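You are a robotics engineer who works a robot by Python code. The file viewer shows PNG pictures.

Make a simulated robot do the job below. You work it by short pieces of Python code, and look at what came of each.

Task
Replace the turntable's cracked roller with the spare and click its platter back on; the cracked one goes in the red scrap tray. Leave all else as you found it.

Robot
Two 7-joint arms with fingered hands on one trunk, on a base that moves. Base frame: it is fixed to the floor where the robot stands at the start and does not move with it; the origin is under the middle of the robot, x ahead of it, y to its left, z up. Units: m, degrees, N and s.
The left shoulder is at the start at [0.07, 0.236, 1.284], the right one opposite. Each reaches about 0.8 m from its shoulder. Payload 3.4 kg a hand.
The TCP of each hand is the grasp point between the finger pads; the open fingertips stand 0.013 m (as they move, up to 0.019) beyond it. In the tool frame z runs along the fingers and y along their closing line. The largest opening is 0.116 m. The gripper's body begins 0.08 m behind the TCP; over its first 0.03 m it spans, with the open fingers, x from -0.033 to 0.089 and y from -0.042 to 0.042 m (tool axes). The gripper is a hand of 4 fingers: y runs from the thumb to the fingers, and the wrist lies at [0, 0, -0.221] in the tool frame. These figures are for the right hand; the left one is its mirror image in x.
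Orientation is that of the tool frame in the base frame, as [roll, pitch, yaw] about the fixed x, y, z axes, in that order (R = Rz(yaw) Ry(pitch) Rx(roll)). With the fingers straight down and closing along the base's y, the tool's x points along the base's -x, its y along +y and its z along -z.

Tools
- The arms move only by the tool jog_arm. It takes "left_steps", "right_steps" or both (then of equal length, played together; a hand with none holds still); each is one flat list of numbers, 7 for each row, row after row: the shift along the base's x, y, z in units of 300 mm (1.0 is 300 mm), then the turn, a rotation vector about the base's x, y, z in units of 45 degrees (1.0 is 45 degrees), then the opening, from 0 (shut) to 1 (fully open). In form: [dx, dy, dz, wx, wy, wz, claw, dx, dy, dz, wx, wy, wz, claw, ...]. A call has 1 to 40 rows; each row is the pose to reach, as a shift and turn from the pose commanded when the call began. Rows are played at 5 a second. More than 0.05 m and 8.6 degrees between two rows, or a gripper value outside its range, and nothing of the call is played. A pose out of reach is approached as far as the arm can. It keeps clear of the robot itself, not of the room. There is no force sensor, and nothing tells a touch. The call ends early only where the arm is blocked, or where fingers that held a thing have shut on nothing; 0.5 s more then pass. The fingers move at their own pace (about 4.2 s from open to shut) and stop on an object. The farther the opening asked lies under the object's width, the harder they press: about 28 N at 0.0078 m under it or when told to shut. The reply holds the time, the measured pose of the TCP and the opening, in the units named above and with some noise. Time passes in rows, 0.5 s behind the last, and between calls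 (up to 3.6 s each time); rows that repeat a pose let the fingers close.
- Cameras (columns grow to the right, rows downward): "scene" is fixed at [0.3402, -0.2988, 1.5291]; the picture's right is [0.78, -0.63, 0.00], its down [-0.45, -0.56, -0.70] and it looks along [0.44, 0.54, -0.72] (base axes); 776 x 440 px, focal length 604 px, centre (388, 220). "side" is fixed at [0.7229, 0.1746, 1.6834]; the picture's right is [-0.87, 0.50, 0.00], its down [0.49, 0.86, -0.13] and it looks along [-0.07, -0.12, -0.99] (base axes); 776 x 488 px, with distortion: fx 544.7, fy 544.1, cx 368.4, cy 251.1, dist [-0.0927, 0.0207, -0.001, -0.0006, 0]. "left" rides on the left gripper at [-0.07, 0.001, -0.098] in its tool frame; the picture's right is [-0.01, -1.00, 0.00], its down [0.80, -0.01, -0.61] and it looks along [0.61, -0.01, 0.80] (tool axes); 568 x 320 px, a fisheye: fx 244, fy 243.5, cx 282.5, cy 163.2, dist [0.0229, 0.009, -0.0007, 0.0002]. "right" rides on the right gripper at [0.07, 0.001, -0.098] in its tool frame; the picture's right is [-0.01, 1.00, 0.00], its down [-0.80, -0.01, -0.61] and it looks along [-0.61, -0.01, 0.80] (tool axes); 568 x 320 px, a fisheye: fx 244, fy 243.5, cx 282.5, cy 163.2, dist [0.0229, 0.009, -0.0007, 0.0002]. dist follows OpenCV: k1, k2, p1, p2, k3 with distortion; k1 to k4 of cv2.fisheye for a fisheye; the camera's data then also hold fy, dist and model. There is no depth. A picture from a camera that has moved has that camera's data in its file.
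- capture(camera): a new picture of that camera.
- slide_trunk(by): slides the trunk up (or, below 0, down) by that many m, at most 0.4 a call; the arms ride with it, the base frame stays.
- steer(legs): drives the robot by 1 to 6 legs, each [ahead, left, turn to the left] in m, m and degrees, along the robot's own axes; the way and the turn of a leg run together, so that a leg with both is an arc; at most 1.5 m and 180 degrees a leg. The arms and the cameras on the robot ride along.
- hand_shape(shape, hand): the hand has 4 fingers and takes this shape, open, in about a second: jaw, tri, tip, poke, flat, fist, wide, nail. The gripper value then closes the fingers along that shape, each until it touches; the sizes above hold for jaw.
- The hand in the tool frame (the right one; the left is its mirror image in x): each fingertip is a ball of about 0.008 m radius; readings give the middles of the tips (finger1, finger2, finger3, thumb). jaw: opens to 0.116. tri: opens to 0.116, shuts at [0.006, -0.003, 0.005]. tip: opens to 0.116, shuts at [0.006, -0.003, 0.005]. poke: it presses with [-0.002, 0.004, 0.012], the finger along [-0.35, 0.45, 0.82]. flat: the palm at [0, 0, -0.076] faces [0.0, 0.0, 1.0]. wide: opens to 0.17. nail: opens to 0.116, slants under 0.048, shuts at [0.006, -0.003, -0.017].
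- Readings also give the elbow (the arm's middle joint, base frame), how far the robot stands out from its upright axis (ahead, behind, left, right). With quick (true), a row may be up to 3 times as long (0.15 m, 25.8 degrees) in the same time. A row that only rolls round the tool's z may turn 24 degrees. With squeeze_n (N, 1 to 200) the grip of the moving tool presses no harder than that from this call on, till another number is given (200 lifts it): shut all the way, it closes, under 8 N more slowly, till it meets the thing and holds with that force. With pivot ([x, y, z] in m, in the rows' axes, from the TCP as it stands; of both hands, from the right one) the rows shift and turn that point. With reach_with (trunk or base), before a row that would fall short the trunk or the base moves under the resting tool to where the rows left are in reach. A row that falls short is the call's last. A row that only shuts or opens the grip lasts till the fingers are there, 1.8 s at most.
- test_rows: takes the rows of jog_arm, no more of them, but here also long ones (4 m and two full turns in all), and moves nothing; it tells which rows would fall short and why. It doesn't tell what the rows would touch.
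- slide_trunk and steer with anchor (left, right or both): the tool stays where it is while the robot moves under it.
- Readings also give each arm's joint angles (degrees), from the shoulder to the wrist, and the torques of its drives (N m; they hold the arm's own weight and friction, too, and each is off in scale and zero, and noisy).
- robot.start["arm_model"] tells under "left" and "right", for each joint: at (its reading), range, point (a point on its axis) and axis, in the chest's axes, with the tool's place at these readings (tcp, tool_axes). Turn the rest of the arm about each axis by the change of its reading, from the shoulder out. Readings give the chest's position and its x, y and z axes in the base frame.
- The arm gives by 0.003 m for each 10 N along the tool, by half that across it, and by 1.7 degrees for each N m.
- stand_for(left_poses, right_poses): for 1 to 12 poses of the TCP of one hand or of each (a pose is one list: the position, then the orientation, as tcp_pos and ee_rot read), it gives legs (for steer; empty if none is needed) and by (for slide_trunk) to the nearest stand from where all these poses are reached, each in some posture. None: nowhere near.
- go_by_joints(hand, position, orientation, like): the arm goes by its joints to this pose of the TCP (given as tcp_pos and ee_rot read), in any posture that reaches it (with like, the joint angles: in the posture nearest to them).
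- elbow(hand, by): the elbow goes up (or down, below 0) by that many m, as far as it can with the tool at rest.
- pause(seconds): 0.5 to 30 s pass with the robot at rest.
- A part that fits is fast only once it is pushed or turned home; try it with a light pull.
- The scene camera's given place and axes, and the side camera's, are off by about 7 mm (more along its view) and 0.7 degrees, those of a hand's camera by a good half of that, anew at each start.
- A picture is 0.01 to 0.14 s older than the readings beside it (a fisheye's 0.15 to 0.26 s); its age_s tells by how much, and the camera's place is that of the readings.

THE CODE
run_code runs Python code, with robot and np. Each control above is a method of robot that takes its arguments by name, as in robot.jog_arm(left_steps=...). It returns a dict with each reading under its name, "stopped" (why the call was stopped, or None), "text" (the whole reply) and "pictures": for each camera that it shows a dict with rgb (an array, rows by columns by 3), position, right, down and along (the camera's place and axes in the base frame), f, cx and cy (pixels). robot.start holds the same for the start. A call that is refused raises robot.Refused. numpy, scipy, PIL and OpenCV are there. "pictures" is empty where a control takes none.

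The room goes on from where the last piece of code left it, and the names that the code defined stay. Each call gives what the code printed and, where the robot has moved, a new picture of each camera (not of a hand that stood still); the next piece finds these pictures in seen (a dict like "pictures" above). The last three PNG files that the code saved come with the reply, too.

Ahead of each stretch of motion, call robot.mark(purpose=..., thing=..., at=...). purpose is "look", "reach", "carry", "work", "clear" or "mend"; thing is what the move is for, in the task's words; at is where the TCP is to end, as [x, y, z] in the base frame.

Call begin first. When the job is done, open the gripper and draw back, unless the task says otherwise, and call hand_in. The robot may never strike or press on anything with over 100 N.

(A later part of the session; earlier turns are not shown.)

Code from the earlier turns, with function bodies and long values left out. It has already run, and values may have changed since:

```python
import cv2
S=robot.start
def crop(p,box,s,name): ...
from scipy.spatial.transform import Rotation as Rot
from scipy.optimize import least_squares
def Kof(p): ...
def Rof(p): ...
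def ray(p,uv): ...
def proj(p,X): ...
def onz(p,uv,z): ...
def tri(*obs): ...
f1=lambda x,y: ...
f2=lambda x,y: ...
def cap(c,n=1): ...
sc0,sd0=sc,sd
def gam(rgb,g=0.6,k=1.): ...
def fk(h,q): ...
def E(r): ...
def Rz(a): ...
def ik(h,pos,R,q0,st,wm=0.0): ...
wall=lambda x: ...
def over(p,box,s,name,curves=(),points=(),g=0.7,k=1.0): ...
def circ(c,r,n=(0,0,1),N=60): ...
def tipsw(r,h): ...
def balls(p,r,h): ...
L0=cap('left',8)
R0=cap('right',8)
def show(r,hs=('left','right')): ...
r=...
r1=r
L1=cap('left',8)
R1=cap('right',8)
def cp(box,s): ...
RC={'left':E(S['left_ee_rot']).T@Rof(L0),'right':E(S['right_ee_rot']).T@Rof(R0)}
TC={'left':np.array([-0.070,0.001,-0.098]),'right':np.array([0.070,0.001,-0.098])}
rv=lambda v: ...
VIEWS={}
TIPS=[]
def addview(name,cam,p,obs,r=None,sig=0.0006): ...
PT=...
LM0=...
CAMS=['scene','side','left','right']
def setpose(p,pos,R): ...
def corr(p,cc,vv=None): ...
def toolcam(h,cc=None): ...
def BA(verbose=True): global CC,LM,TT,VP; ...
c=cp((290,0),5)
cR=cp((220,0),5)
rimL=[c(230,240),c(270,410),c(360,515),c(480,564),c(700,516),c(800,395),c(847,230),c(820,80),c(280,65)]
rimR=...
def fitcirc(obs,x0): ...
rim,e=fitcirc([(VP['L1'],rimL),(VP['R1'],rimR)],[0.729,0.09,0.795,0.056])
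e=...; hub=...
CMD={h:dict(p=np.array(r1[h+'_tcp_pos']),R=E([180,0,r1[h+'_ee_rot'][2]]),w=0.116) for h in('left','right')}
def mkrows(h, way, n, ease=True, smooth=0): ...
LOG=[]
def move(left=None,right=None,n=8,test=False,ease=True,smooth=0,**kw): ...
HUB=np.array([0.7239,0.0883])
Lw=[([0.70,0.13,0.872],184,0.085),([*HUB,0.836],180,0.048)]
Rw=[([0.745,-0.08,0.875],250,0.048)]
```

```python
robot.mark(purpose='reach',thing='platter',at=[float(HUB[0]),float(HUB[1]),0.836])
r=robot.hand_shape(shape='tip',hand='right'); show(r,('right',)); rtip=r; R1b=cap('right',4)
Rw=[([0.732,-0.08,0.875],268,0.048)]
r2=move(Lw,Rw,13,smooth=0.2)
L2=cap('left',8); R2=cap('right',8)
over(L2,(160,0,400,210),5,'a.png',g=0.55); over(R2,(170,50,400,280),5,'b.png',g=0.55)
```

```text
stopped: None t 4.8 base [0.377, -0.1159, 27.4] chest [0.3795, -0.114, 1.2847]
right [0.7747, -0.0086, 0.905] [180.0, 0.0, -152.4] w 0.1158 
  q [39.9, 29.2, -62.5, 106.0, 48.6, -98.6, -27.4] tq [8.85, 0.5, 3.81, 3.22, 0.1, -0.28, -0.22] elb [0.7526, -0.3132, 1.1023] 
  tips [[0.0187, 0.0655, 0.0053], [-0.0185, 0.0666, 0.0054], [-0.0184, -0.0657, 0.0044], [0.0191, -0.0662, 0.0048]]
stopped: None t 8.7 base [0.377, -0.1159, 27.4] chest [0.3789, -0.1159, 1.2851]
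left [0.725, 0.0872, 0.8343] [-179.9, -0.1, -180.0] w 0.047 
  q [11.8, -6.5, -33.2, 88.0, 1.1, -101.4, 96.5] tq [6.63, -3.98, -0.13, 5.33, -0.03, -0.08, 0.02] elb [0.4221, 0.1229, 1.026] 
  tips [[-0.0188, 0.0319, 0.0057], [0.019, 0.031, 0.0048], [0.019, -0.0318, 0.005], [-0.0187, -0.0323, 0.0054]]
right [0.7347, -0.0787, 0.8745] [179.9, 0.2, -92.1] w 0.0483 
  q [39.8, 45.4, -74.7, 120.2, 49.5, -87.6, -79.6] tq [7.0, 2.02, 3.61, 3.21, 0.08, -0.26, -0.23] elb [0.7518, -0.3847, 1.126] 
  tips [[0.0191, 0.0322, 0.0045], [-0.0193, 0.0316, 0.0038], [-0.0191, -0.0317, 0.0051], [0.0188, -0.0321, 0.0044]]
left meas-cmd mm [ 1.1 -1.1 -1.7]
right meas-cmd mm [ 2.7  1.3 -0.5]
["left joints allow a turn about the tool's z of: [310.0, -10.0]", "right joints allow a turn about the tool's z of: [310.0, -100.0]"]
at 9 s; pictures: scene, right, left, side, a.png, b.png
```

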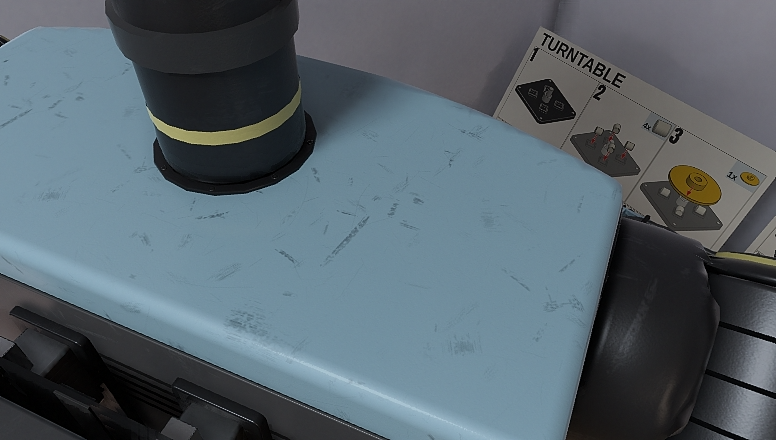

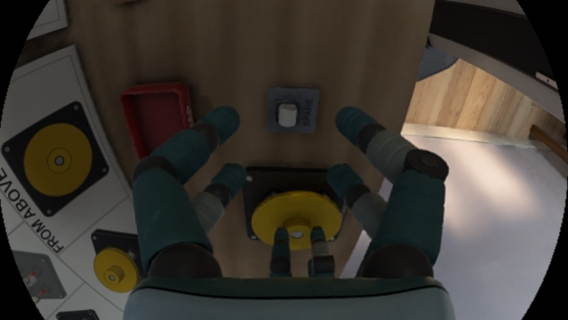

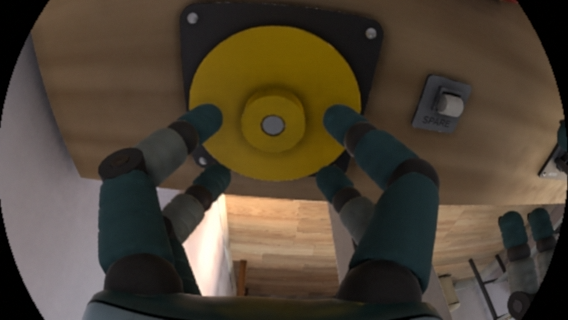

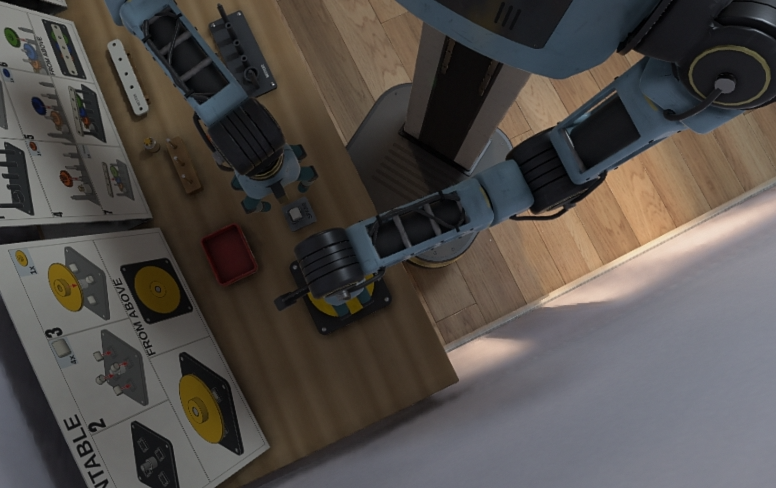

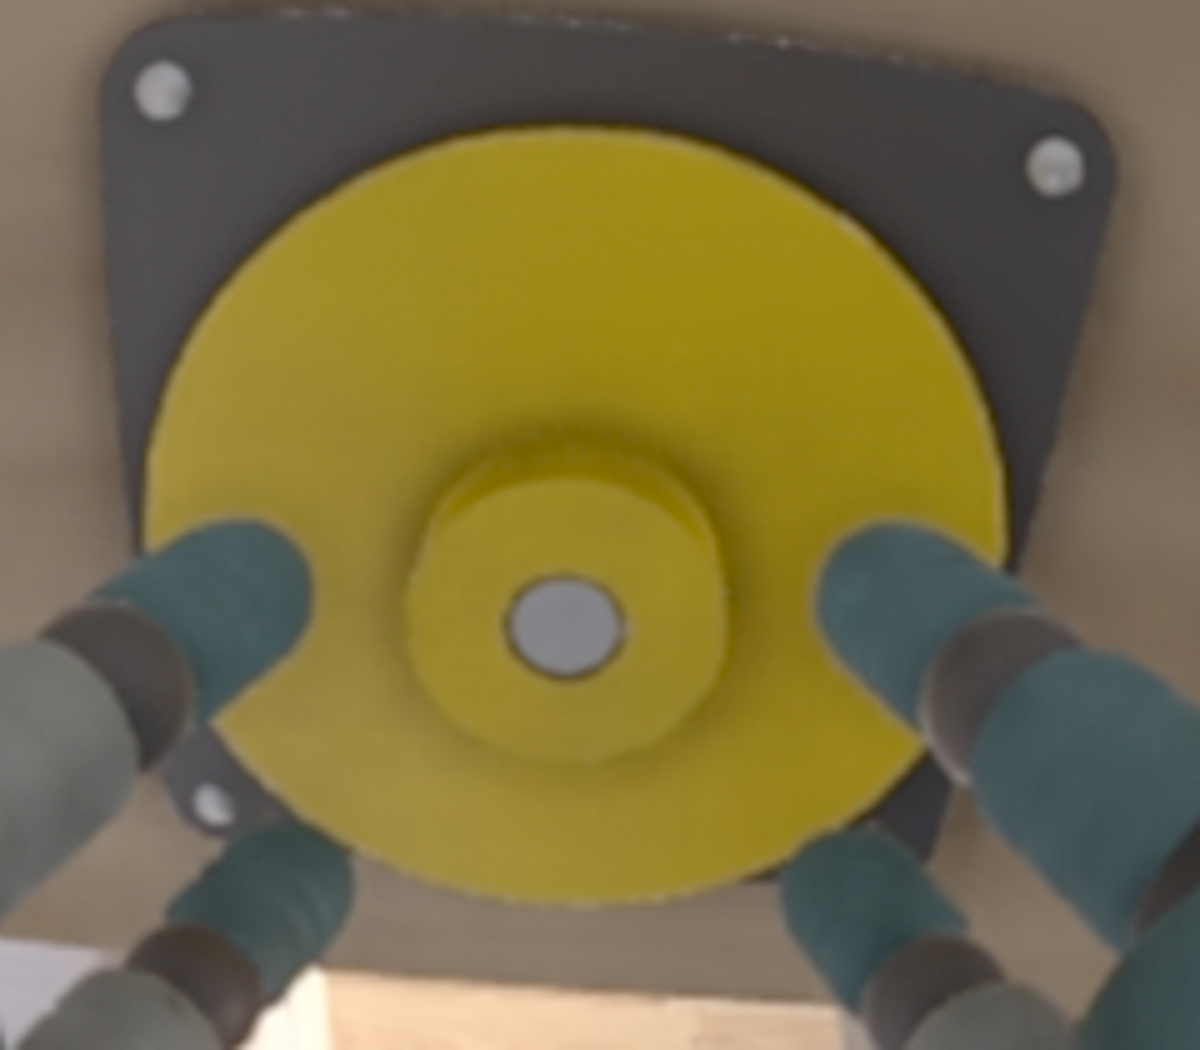

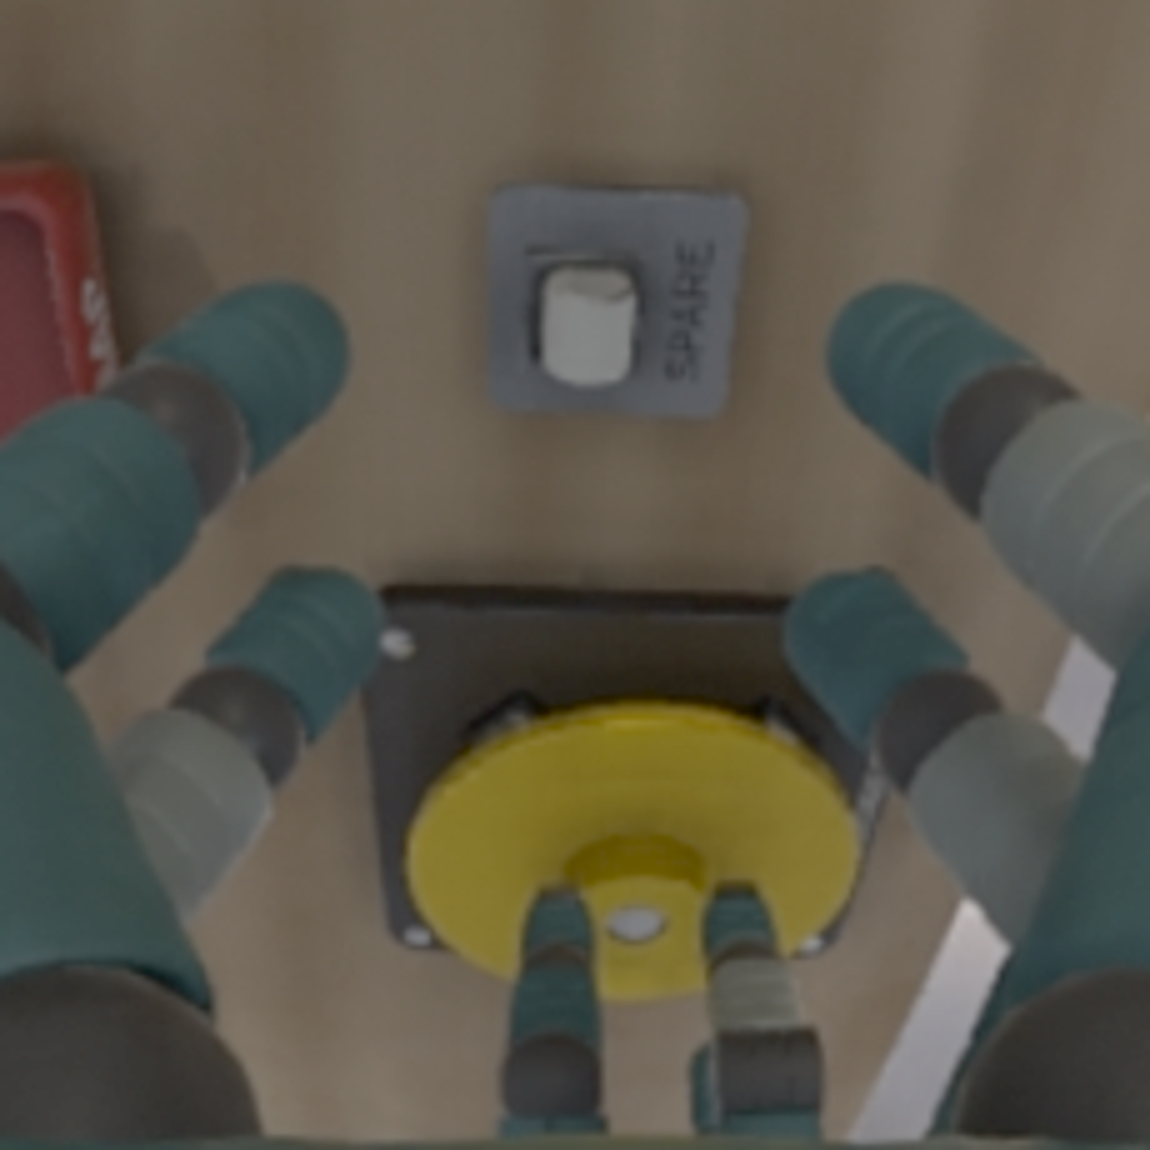

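```python
VIEWS['L1']['sig']=VIEWS['R1']['sig']=0.002
c=cp((160,0),5)
addview('L2','left',L2,{'post':c(566,627),'s_fl':c(163,90),'s_fr':c(1056,167),'s_nl':c(215,805),'spare':(450.5,104.5)},r2)
for X,uv in [((-0.019,0.0317,0.005),(238,596)),((0.019,0.0317,0.005),(290,880)),((-0.019,-0.0317,0.005),(892,597)),((0.019,-0.0317,0.005),(845,888))]: TIPS.append(('left',np.array(X),c(*uv),1.0))
c=cp((170,50),5)
addview('R2','right',R2,{'post':c(636,922),'s_fr':c(396,642),'s_fl':c(417,936),'spare':c(588,324),'spFR':c(490,184),'spNR':c(751,195),'spNL':c(724,422),'spFL':c(492,411)},r2)
for X,uv in [((0.019,-0.032,0.005),(278,352)),((-0.019,-0.032,0.005),(323,624)),((0.019,0.032,0.005),(899,354)),((-0.019,0.032,0.005),(845,629))]: TIPS.append(('right',np.array(X),c(*uv),1.0))
BA()
for h,k in(('left','L2'),('right','R2')):
    tc=toolcam(h); Rt=Rof(VP[k])@Rof(tc).T; print(h,'tcp by cam',VP[k]['position']-Rt@tc['position'],Rot.from_matrix(Rt).as_euler('xyz',degrees=True))
H=TT[:2]
cv=[circ([*H,TT[5]-0.014],0.056),circ([*H,TT[5]],0.019),circ([*H,TT[5]-0.014],0.019)]
over(VP['L2'],(160,0,400,210),5,'a.png',cv+balls(VP['L2'],r2,'left'),g=0.55); over(VP['R2'],(220,150,370,280),8,'b.png',cv+balls(VP['R2'],r2,'left')+balls(VP['R2'],r2,'right'),g=0.55)
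```

```text
sc0 {'post': (0.0, 0.2), 's_nl': (-0.0, 0.0), 's_nr': (0.0, -0.2), 's_fr': (0.1, 0.1), 's_fl': (-0.1, -0.0), 'spare': (0.2, 0.2), 'spNL': (-1.0, -0.3), 'spNR': (-0.1, -0.2), 'spFR': (0.3, 0.0), 'spFL': (0.1, -0.3)}
sd0 {'post': (0.2, 0.1), 's_nl': (-0.1, 0.2), 's_nr': (-0.1, -0.1), 's_fr': (0.1, 0.0), 's_fl': (-0.1, -0.1), 'spare': (0.0, 0.4), 'spNL': (-0.1, -0.7), 'spNR': (0.1, -0.3), 'spFR': (-0.3, -0.3), 'spFL': (-0.0, 0.2)}
R1 {'post': (-0.1, 0.1), 's_nr': (-0.0, -0.3), 's_fr': (0.1, 0.0), 's_fl': (0.1, -0.1), 's_nl': (-0.2, 0.3), 'spare': (-0.2, -0.1), 'spNL': (0.1, 0.1), 'spFL': (0.2, -0.3), 'spFR': (-0.1, 0.5)}
L1 {'post': (-0.1, -0.0), 's_nl': (0.1, 0.0), 's_fr': (0.0, -0.1), 'spare': (0.3, -0.3), 'spNL': (-0.1, -0.1), 'spFL': (-0.2, 0.5), 'spFR': (-0.4, 0.3), 'spNR': (0.1, 0.1)}
L2 {'post': (0.1, 0.1), 's_fl': (-0.2, -0.2), 's_fr': (-0.0, 0.0), 's_nl': (0.1, 0.1), 'spare': (-0.4, 0.5)}
R2 {'post': (0.0, 0.2), 's_fr': (0.2, -0.1), 's_fl': (0.1, -0.0), 'spare': (-0.2, 0.1), 'spFR': (0.3, 0.2), 'spNR': (-0.2, 0.1), 'spNL': (-0.4, -0.6), 'spFL': (-0.7, -0.2)}
tips left [[0.8, -1.4], [1.1, 0.1], [-0.8, -0.9], [-0.4, -0.4], [-0.6, -0.7], [-0.0, 2.1], [0.4, -0.0], [0.2, 1.8]]
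tips right [[0.4, -0.9], [0.1, 0.3], [-0.3, -0.7], [-0.7, 0.5], [-0.4, -0.4], [-0.7, 1.8], [0.2, -0.5], [1.3, 0.9]]
cost 23.686375442441406 TT [ 0.7261  0.0886 -0.0811  0.0581  0.7706  0.805 ] -4.646691366280054 sd [0.0006 0.0006 0.0029 0.0003 0.001  0.0009]
scene [0.0005 0.0013 0.01  ] [-0.3604  0.0033  0.0771] [0.0047 0.0047 0.0039]
side [ 0.002   0.0012 -0.0043] [0.2696 0.0468 0.625 ] [0.0055 0.0054 0.0043]
left [ 0.0057 -0.0007 -0.0005] [-0.1729 -0.1141 -0.2325] [0.0005 0.0005 0.0005]
right [-0.0029  0.0001 -0.0085] [-0.1817  0.1384 -0.3785] [0.0006 0.0005 0.0005]
{'spare': array([ 0.7339, -0.053 ,  0.7724]), 'spNL': array([ 0.7067, -0.0262,  0.7638]), 'spNR': array([ 0.7028, -0.075 ,  0.7637]), 'spFR': array([ 0.7507, -0.0784,  0.7637]), 'spFL': array([ 0.7545, -0.03  ,  0.7638])}
{'R1': array([ 2.8, -0.3, -0.8]), 'L1': array([ 1.7,  0.6, -1.1]), 'L2': array([-0.2,  0.1,  0.4]), 'R2': array([-0.2, -0.2, -0.2])}
left tcp by cam [0.7246 0.088  0.8347] [179.924   -0.1677 179.9657]
right tcp by cam [ 0.7345 -0.0795  0.8745] [179.8274   0.2883 -92.0164]
at 9 s; pictures: a.png, b.png
```

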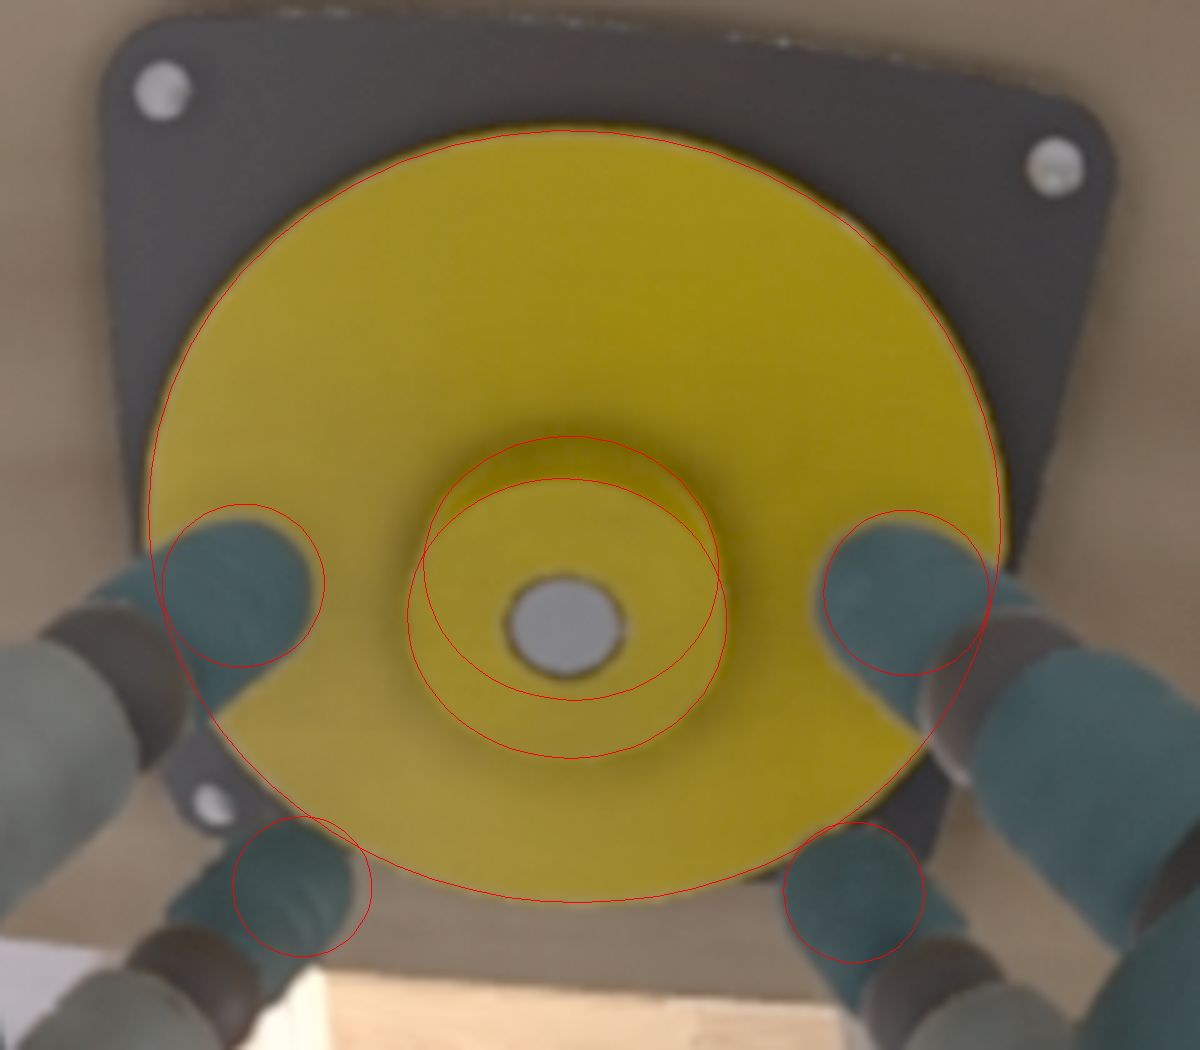

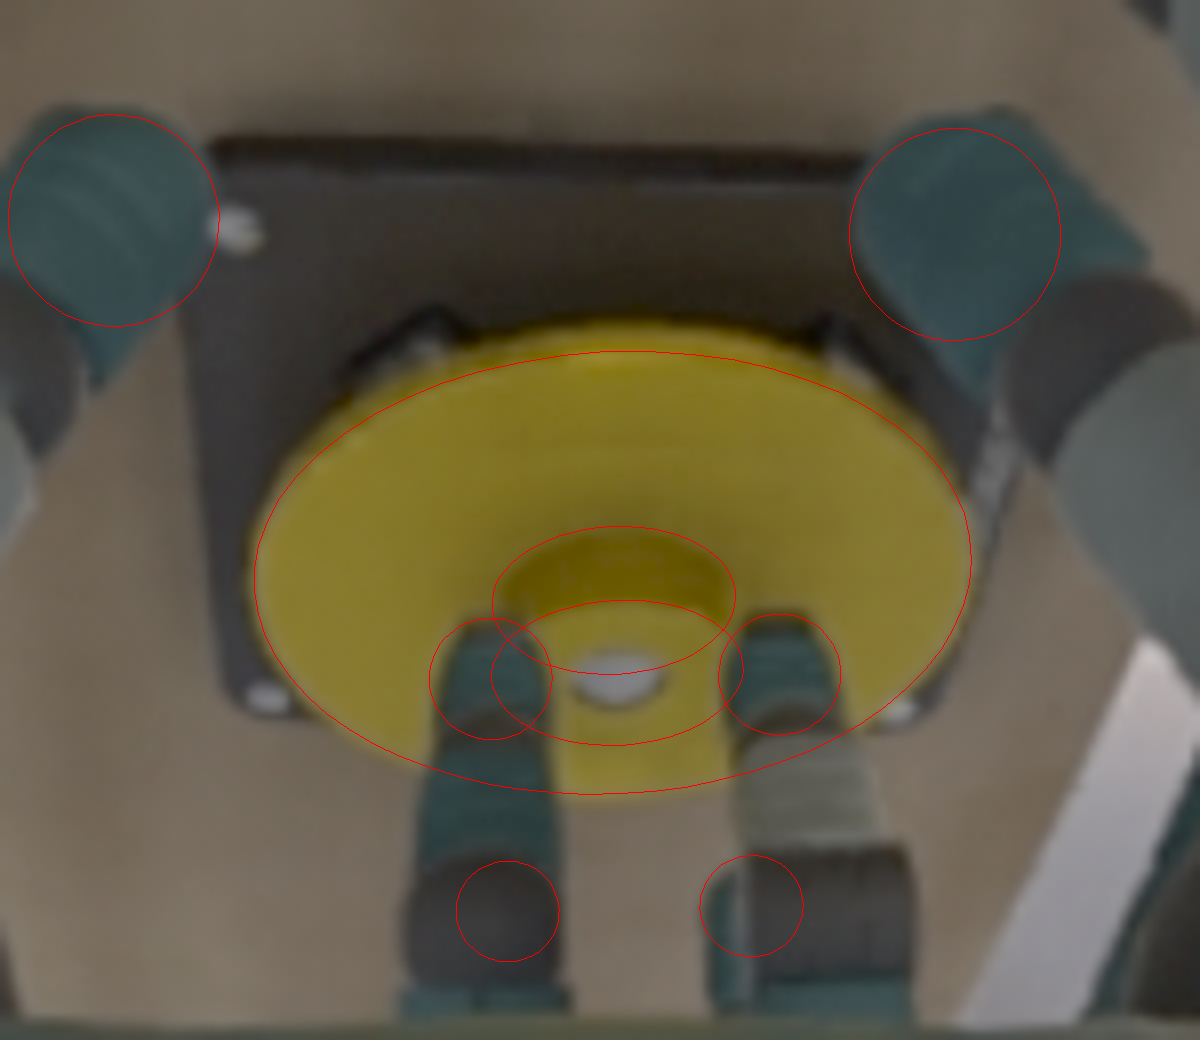

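```python
CMD['left']['p']=np.array([0.7247,0.0879,0.8347]); CMD['right']['p']=np.array([0.7346,-0.0792,0.8745])
HUB=np.array([0.7260,0.0886])
robot.mark(purpose='reach',thing='platter',at=[0.726,0.0886,0.8058])
rows,new=mkrows('left',[([*HUB,0.8058],180,0.032)],5)
last=rows[-1].copy(); last[6]=0
r=robot.jog_arm(left_steps=[float(x) for x in np.vstack([rows,last]).ravel()]); new['w']=0; CMD['left']=new; r3=r
show(r,('left',)); print(r['text'].split('\n')[-2:])
L3=cap('left',6); R3=cap('right',6)
over(L3,(130,0,420,250),4,'a.png',g=0.55); over(R3,(220,150,370,280),8,'b.png',g=0.55)
```

```text
stopped: None t 12.4 base [0.377, -0.1159, 27.4] chest [0.3792, -0.1156, 1.2851]
left [0.7246, 0.0888, 0.8066] [180.0, -0.2, 179.8] w 0.0221 
  q [11.6, -6.5, -33.1, 82.7, 1.0, -95.9, 96.0] tq [7.82, -5.14, -0.36, 6.59, 0.11, -0.12, 0.17] elb [0.4229, 0.1193, 1.0247] 
  tips [[-0.0189, 0.0146, 0.004], [0.0192, 0.0126, 0.0032], [0.0187, -0.0152, 0.0042], [-0.0202, -0.0173, 0.0029]]
['chest position: [0.3792, -0.1156, 1.2851]', 'chest axes: [[0.8874, 0.461, -0.0024], [-0.461, 0.8874, 0.0007], [0.0024, 0.0005, 1.0]]']
at 12 s; pictures: scene, left, side, a.png, b.png
```

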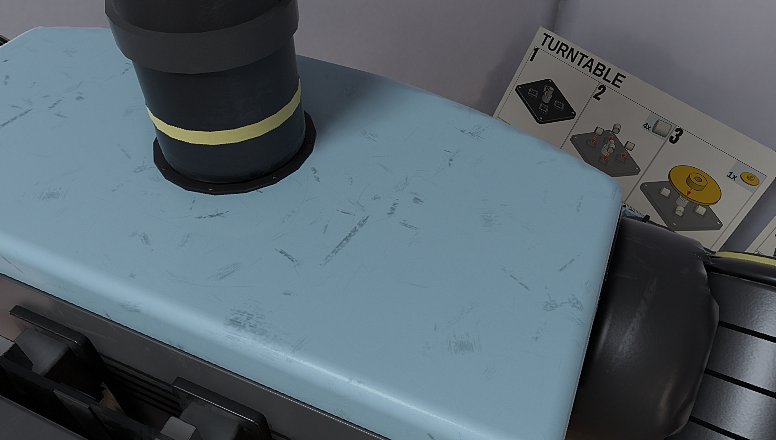

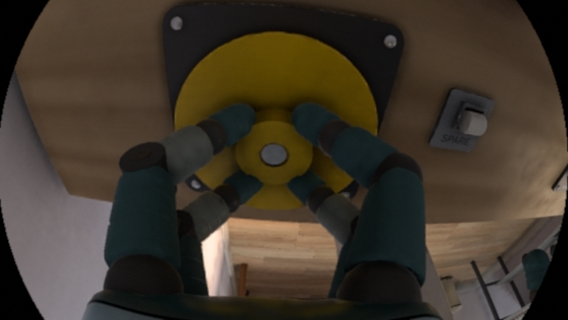

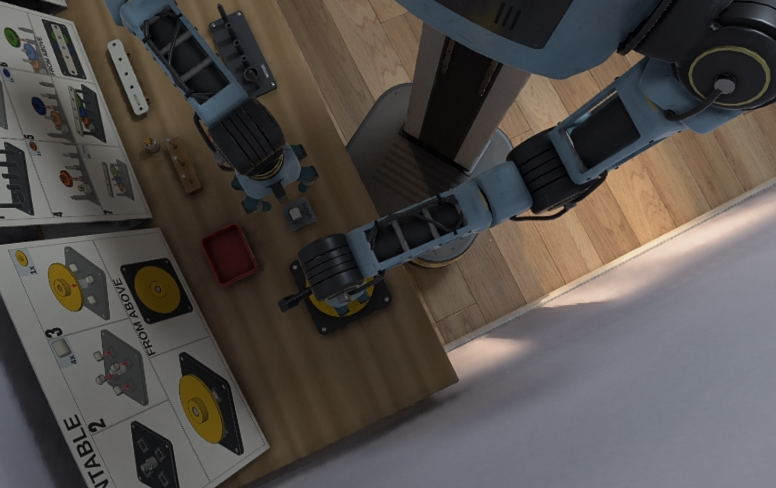

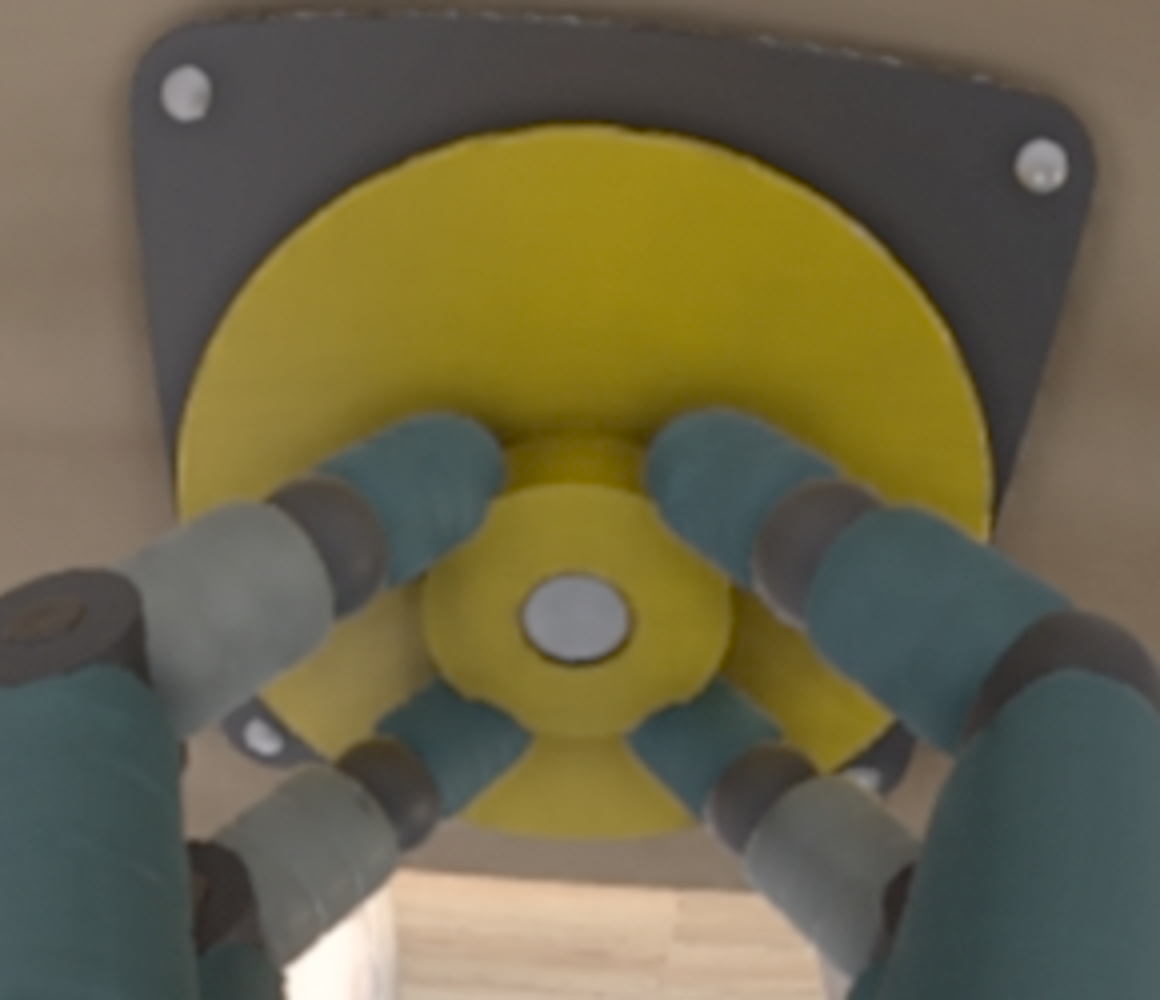

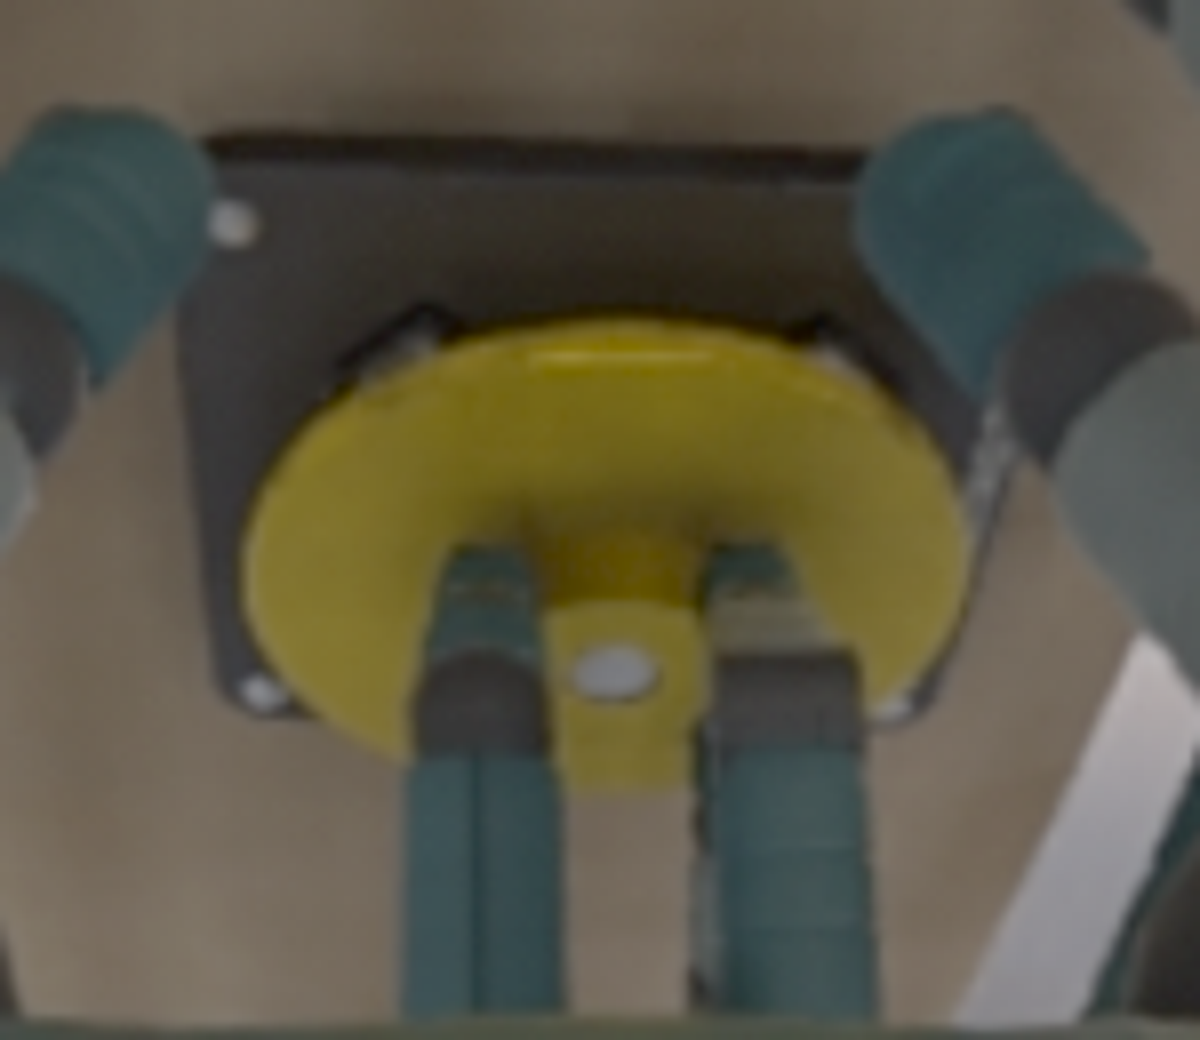

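```python
def zrows(h,dzs,w=None,dxy=(0,0),**kw):
    w=CMD[h]['w'] if w is None else w
    ws=[w]*len(dzs) if np.isscalar(w) else w
    rows=[[dxy[0]/.3,dxy[1]/.3,dz/.3,0,0,0,ww/0.116] for dz,ww in zip(dzs,ws)]
    r=robot.jog_arm(**{h+'_steps':[float(x) for x in np.ravel(rows)]},**kw); LOG.append(r)
    CMD[h]['p']=CMD[h]['p']+[dxy[0],dxy[1],dzs[-1]]; CMD[h]['w']=ws[-1]
    show(r,(h,)); print('meas-cmd mm',((np.array(r[h+'_tcp_pos'])-CMD[h]['p'])*1000).round(1))
    ex=[l for l in r['text'].split('\n') if not l.startswith(('left_','right_','time','trunk t','robot x','stands','chest'))]
    if ex: print(ex)
    return r
robot.mark(purpose='work',thing='platter',at=[0.726,0.0886,0.846])
r4=zrows('left',[0.002,0.004,0.006,0.008,0.0105,0.0135,0.018,0.025,0.033,0.040])
L4=cap('left',6); R4=cap('right',6)
over(L4,(130,0,420,250),4,'a.png',g=0.55); over(R4,(220,150,370,280),8,'b.png',g=0.55)
```

```text
stopped: None t 15.5 base [0.377, -0.1159, 27.4] chest [0.3791, -0.1159, 1.2855]
left [0.7265, 0.0883, 0.8465] [-179.9, -0.1, 180.0] w 0.021 
  q [12.6, -6.3, -33.4, 89.5, 1.9, -103.4, 96.9] tq [7.12, -4.14, -0.08, 5.37, -0.02, 0.05, 0.01] elb [0.4248, 0.1232, 1.0312] 
  tips [[-0.019, 0.0144, 0.0032], [0.0189, 0.011, 0.0017], [0.0186, -0.0143, 0.0024], [-0.0204, -0.0147, 0.0023]]
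meas-cmd mm [ 0.5 -0.3  0.7]
["left joints allow a turn about the tool's z of: [310.0, 0.0]"]
at 15 s; pictures: scene, left, side, a.png, b.png
```

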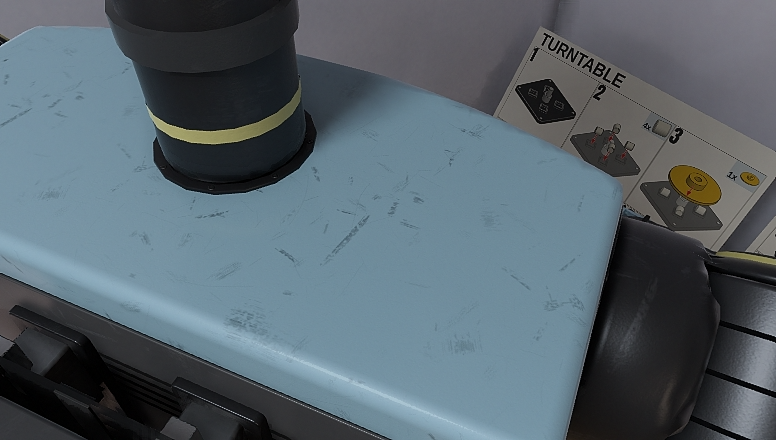

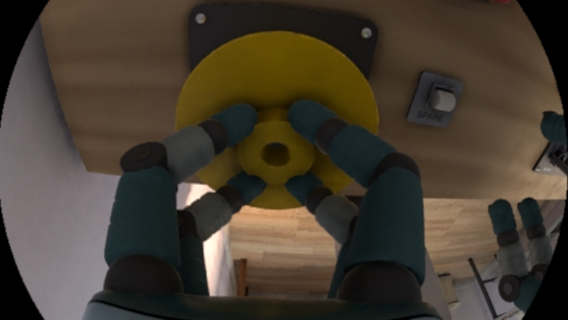

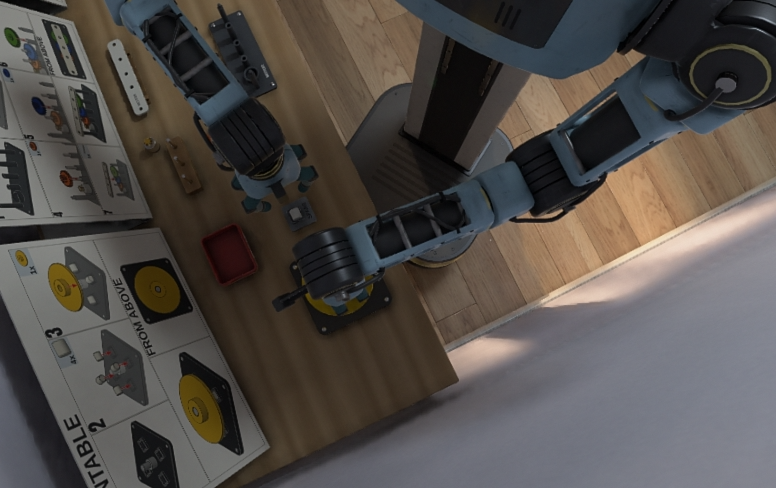

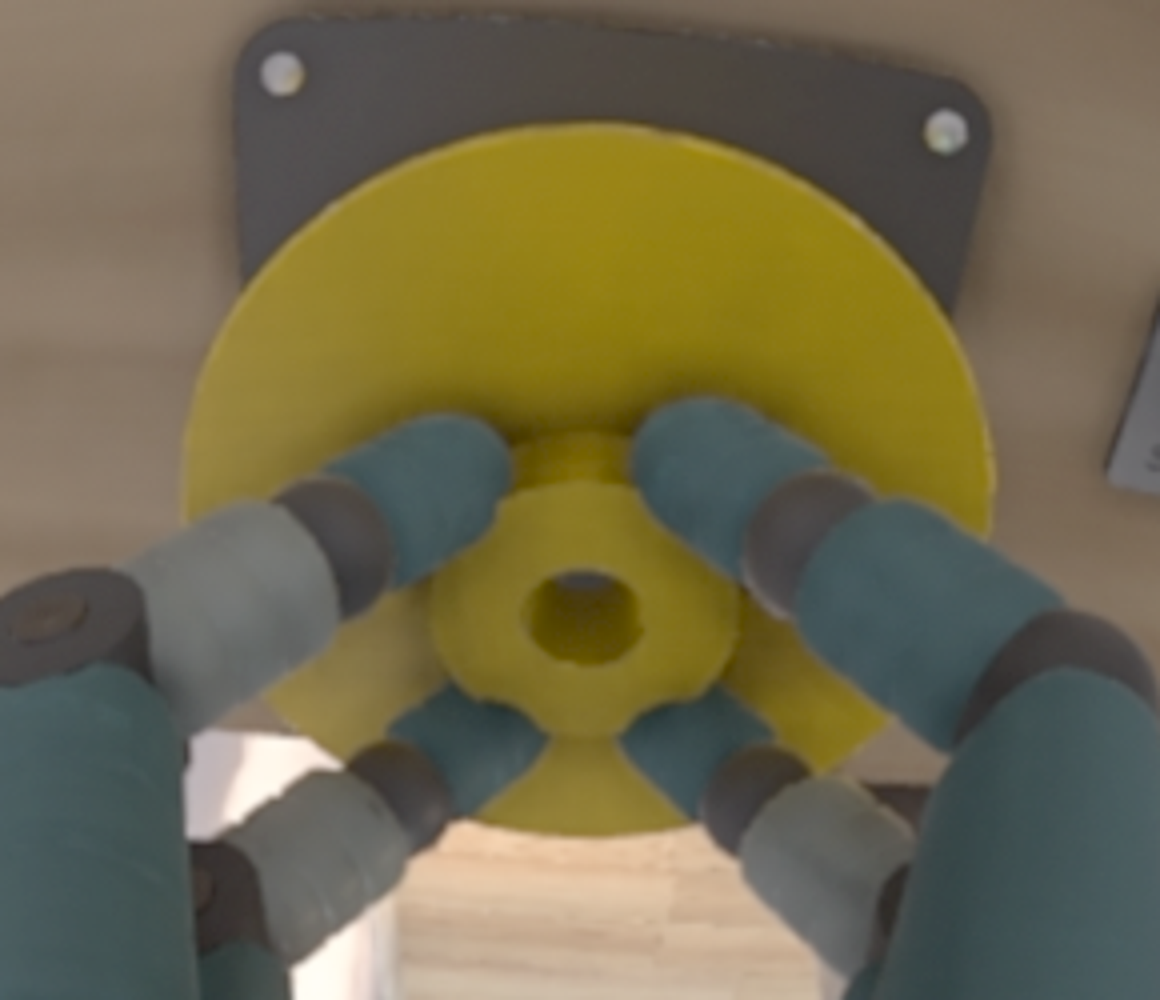

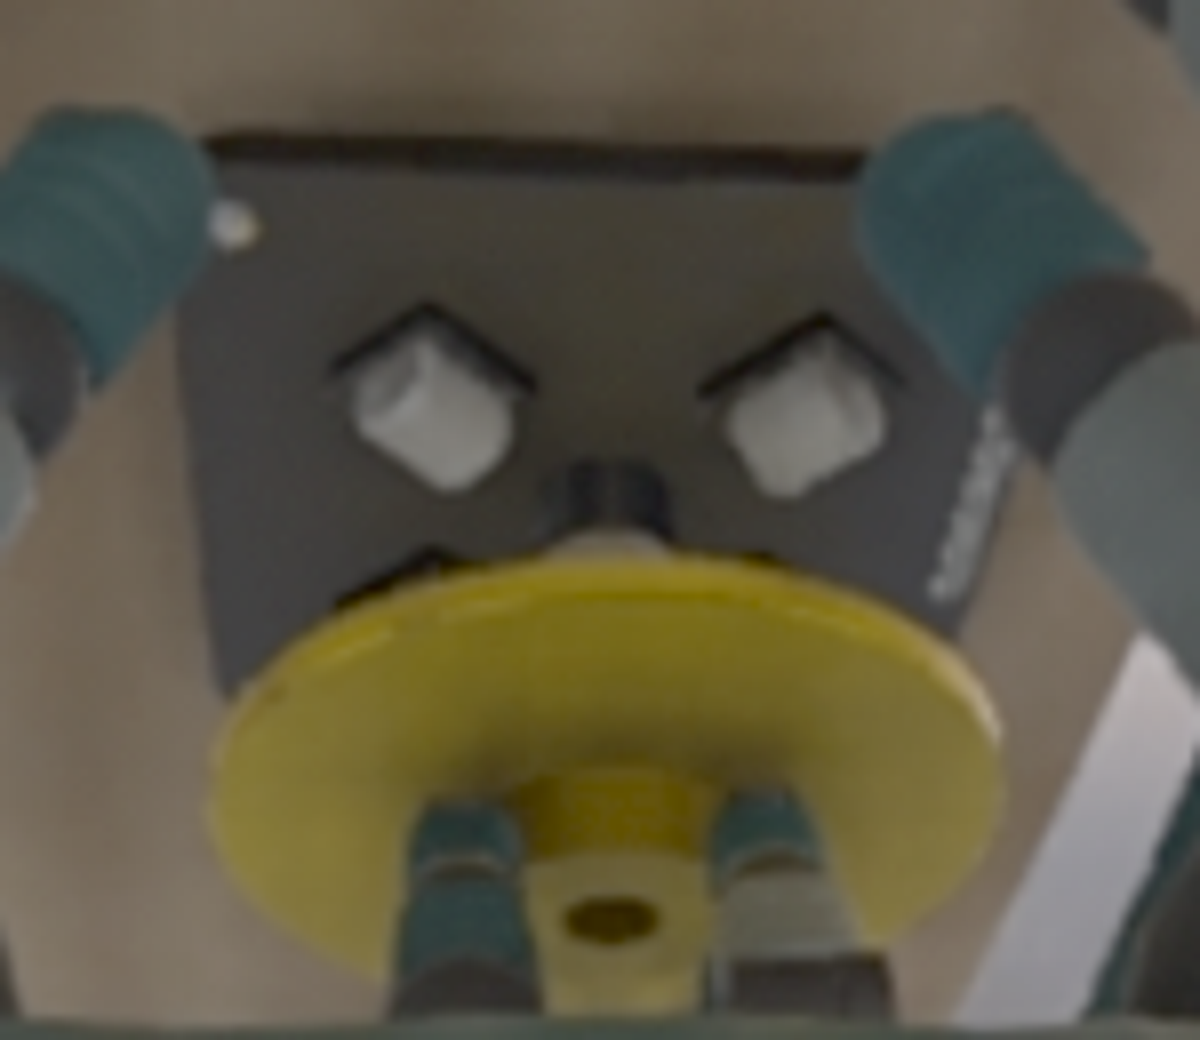

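```python
Lw=[([0.695,0.17,0.846],180,0),([0.664,0.25,0.825],180,0)]; Rw=[([0.728,0.07,0.845],267,0.048)]
t=move(Lw,Rw,10,test=True,smooth=0.2)
if t.startswith('every'):
    robot.mark(purpose='reach',thing='cracked roller',at=[0.728,0.07,0.845])
    r5=move(Lw,Rw,10,smooth=0.2)
    L5=cap('left',6); R5=cap('right',10); sd5=cap('side',8)
    over(R5,(190,40,390,230),6,'a.png',g=0.6); over(sd5,(280,225,400,340),9,'b.png',g=0.7); over(L5,(130,0,420,250),4,'c.png',g=0.55)
```

```text
every row is in reach
left fingertips at the last pose, as now bent (base frame): [[0.684, 0.264, 0.823], [0.646, 0.261, 0.824], [0.646, 0.236, 0.823], [0.686, 0.235, 0.824]]
right fingertips at the last pose, as now bent (base frame): [[0.694, 0.052, 0.841], [0.696, 0.09, 0.842], [0.76, 0.086, 0.841], [0.758, 0.048, 0.841]]
stopped: None t 18.8 base [0.377, -0.1159, 27.4] chest [0.38, -0.1146, 1.2855]
left [0.664, 0.2494, 0.8269] [-179.9, -0.1, 180.0] w 0.021 
  q [7.5, 11.7, -17.6, 96.9, 13.6, -100.4, 81.5] tq [7.01, -0.15, 1.11, 5.2, -0.02, -0.02, 0.03] elb [0.3627, 0.1961, 1.0203] 
  tips [[-0.019, 0.0144, 0.0032], [0.0189, 0.011, 0.0017], [0.0186, -0.0143, 0.0024], [-0.0204, -0.0147, 0.0023]]
right [0.7274, 0.0702, 0.8462] [179.8, 0.0, -93.2] w 0.0483 
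  q [45.4, 13.8, -77.2, 87.8, 47.0, -88.1, -79.7] tq [9.6, -0.91, 3.87, 3.25, 0.12, -0.32, -0.23] elb [0.7437, -0.2386, 1.099] 
  tips [[0.0191, 0.0322, 0.0045], [-0.0193, 0.0316, 0.0038], [-0.0191, -0.0317, 0.0051], [0.0188, -0.0321, 0.0044]]
left meas-cmd mm [ 0.  -0.6  1.9]
right meas-cmd mm [-0.6  0.2  1.2]
["left joints allow a turn about the tool's z of: [290.0, -90.0]", "right joints allow a turn about the tool's z of: [210.0, -100.0]"]
at 19 s; pictures: scene, right, left, side, a.png, b.png, c.png
```

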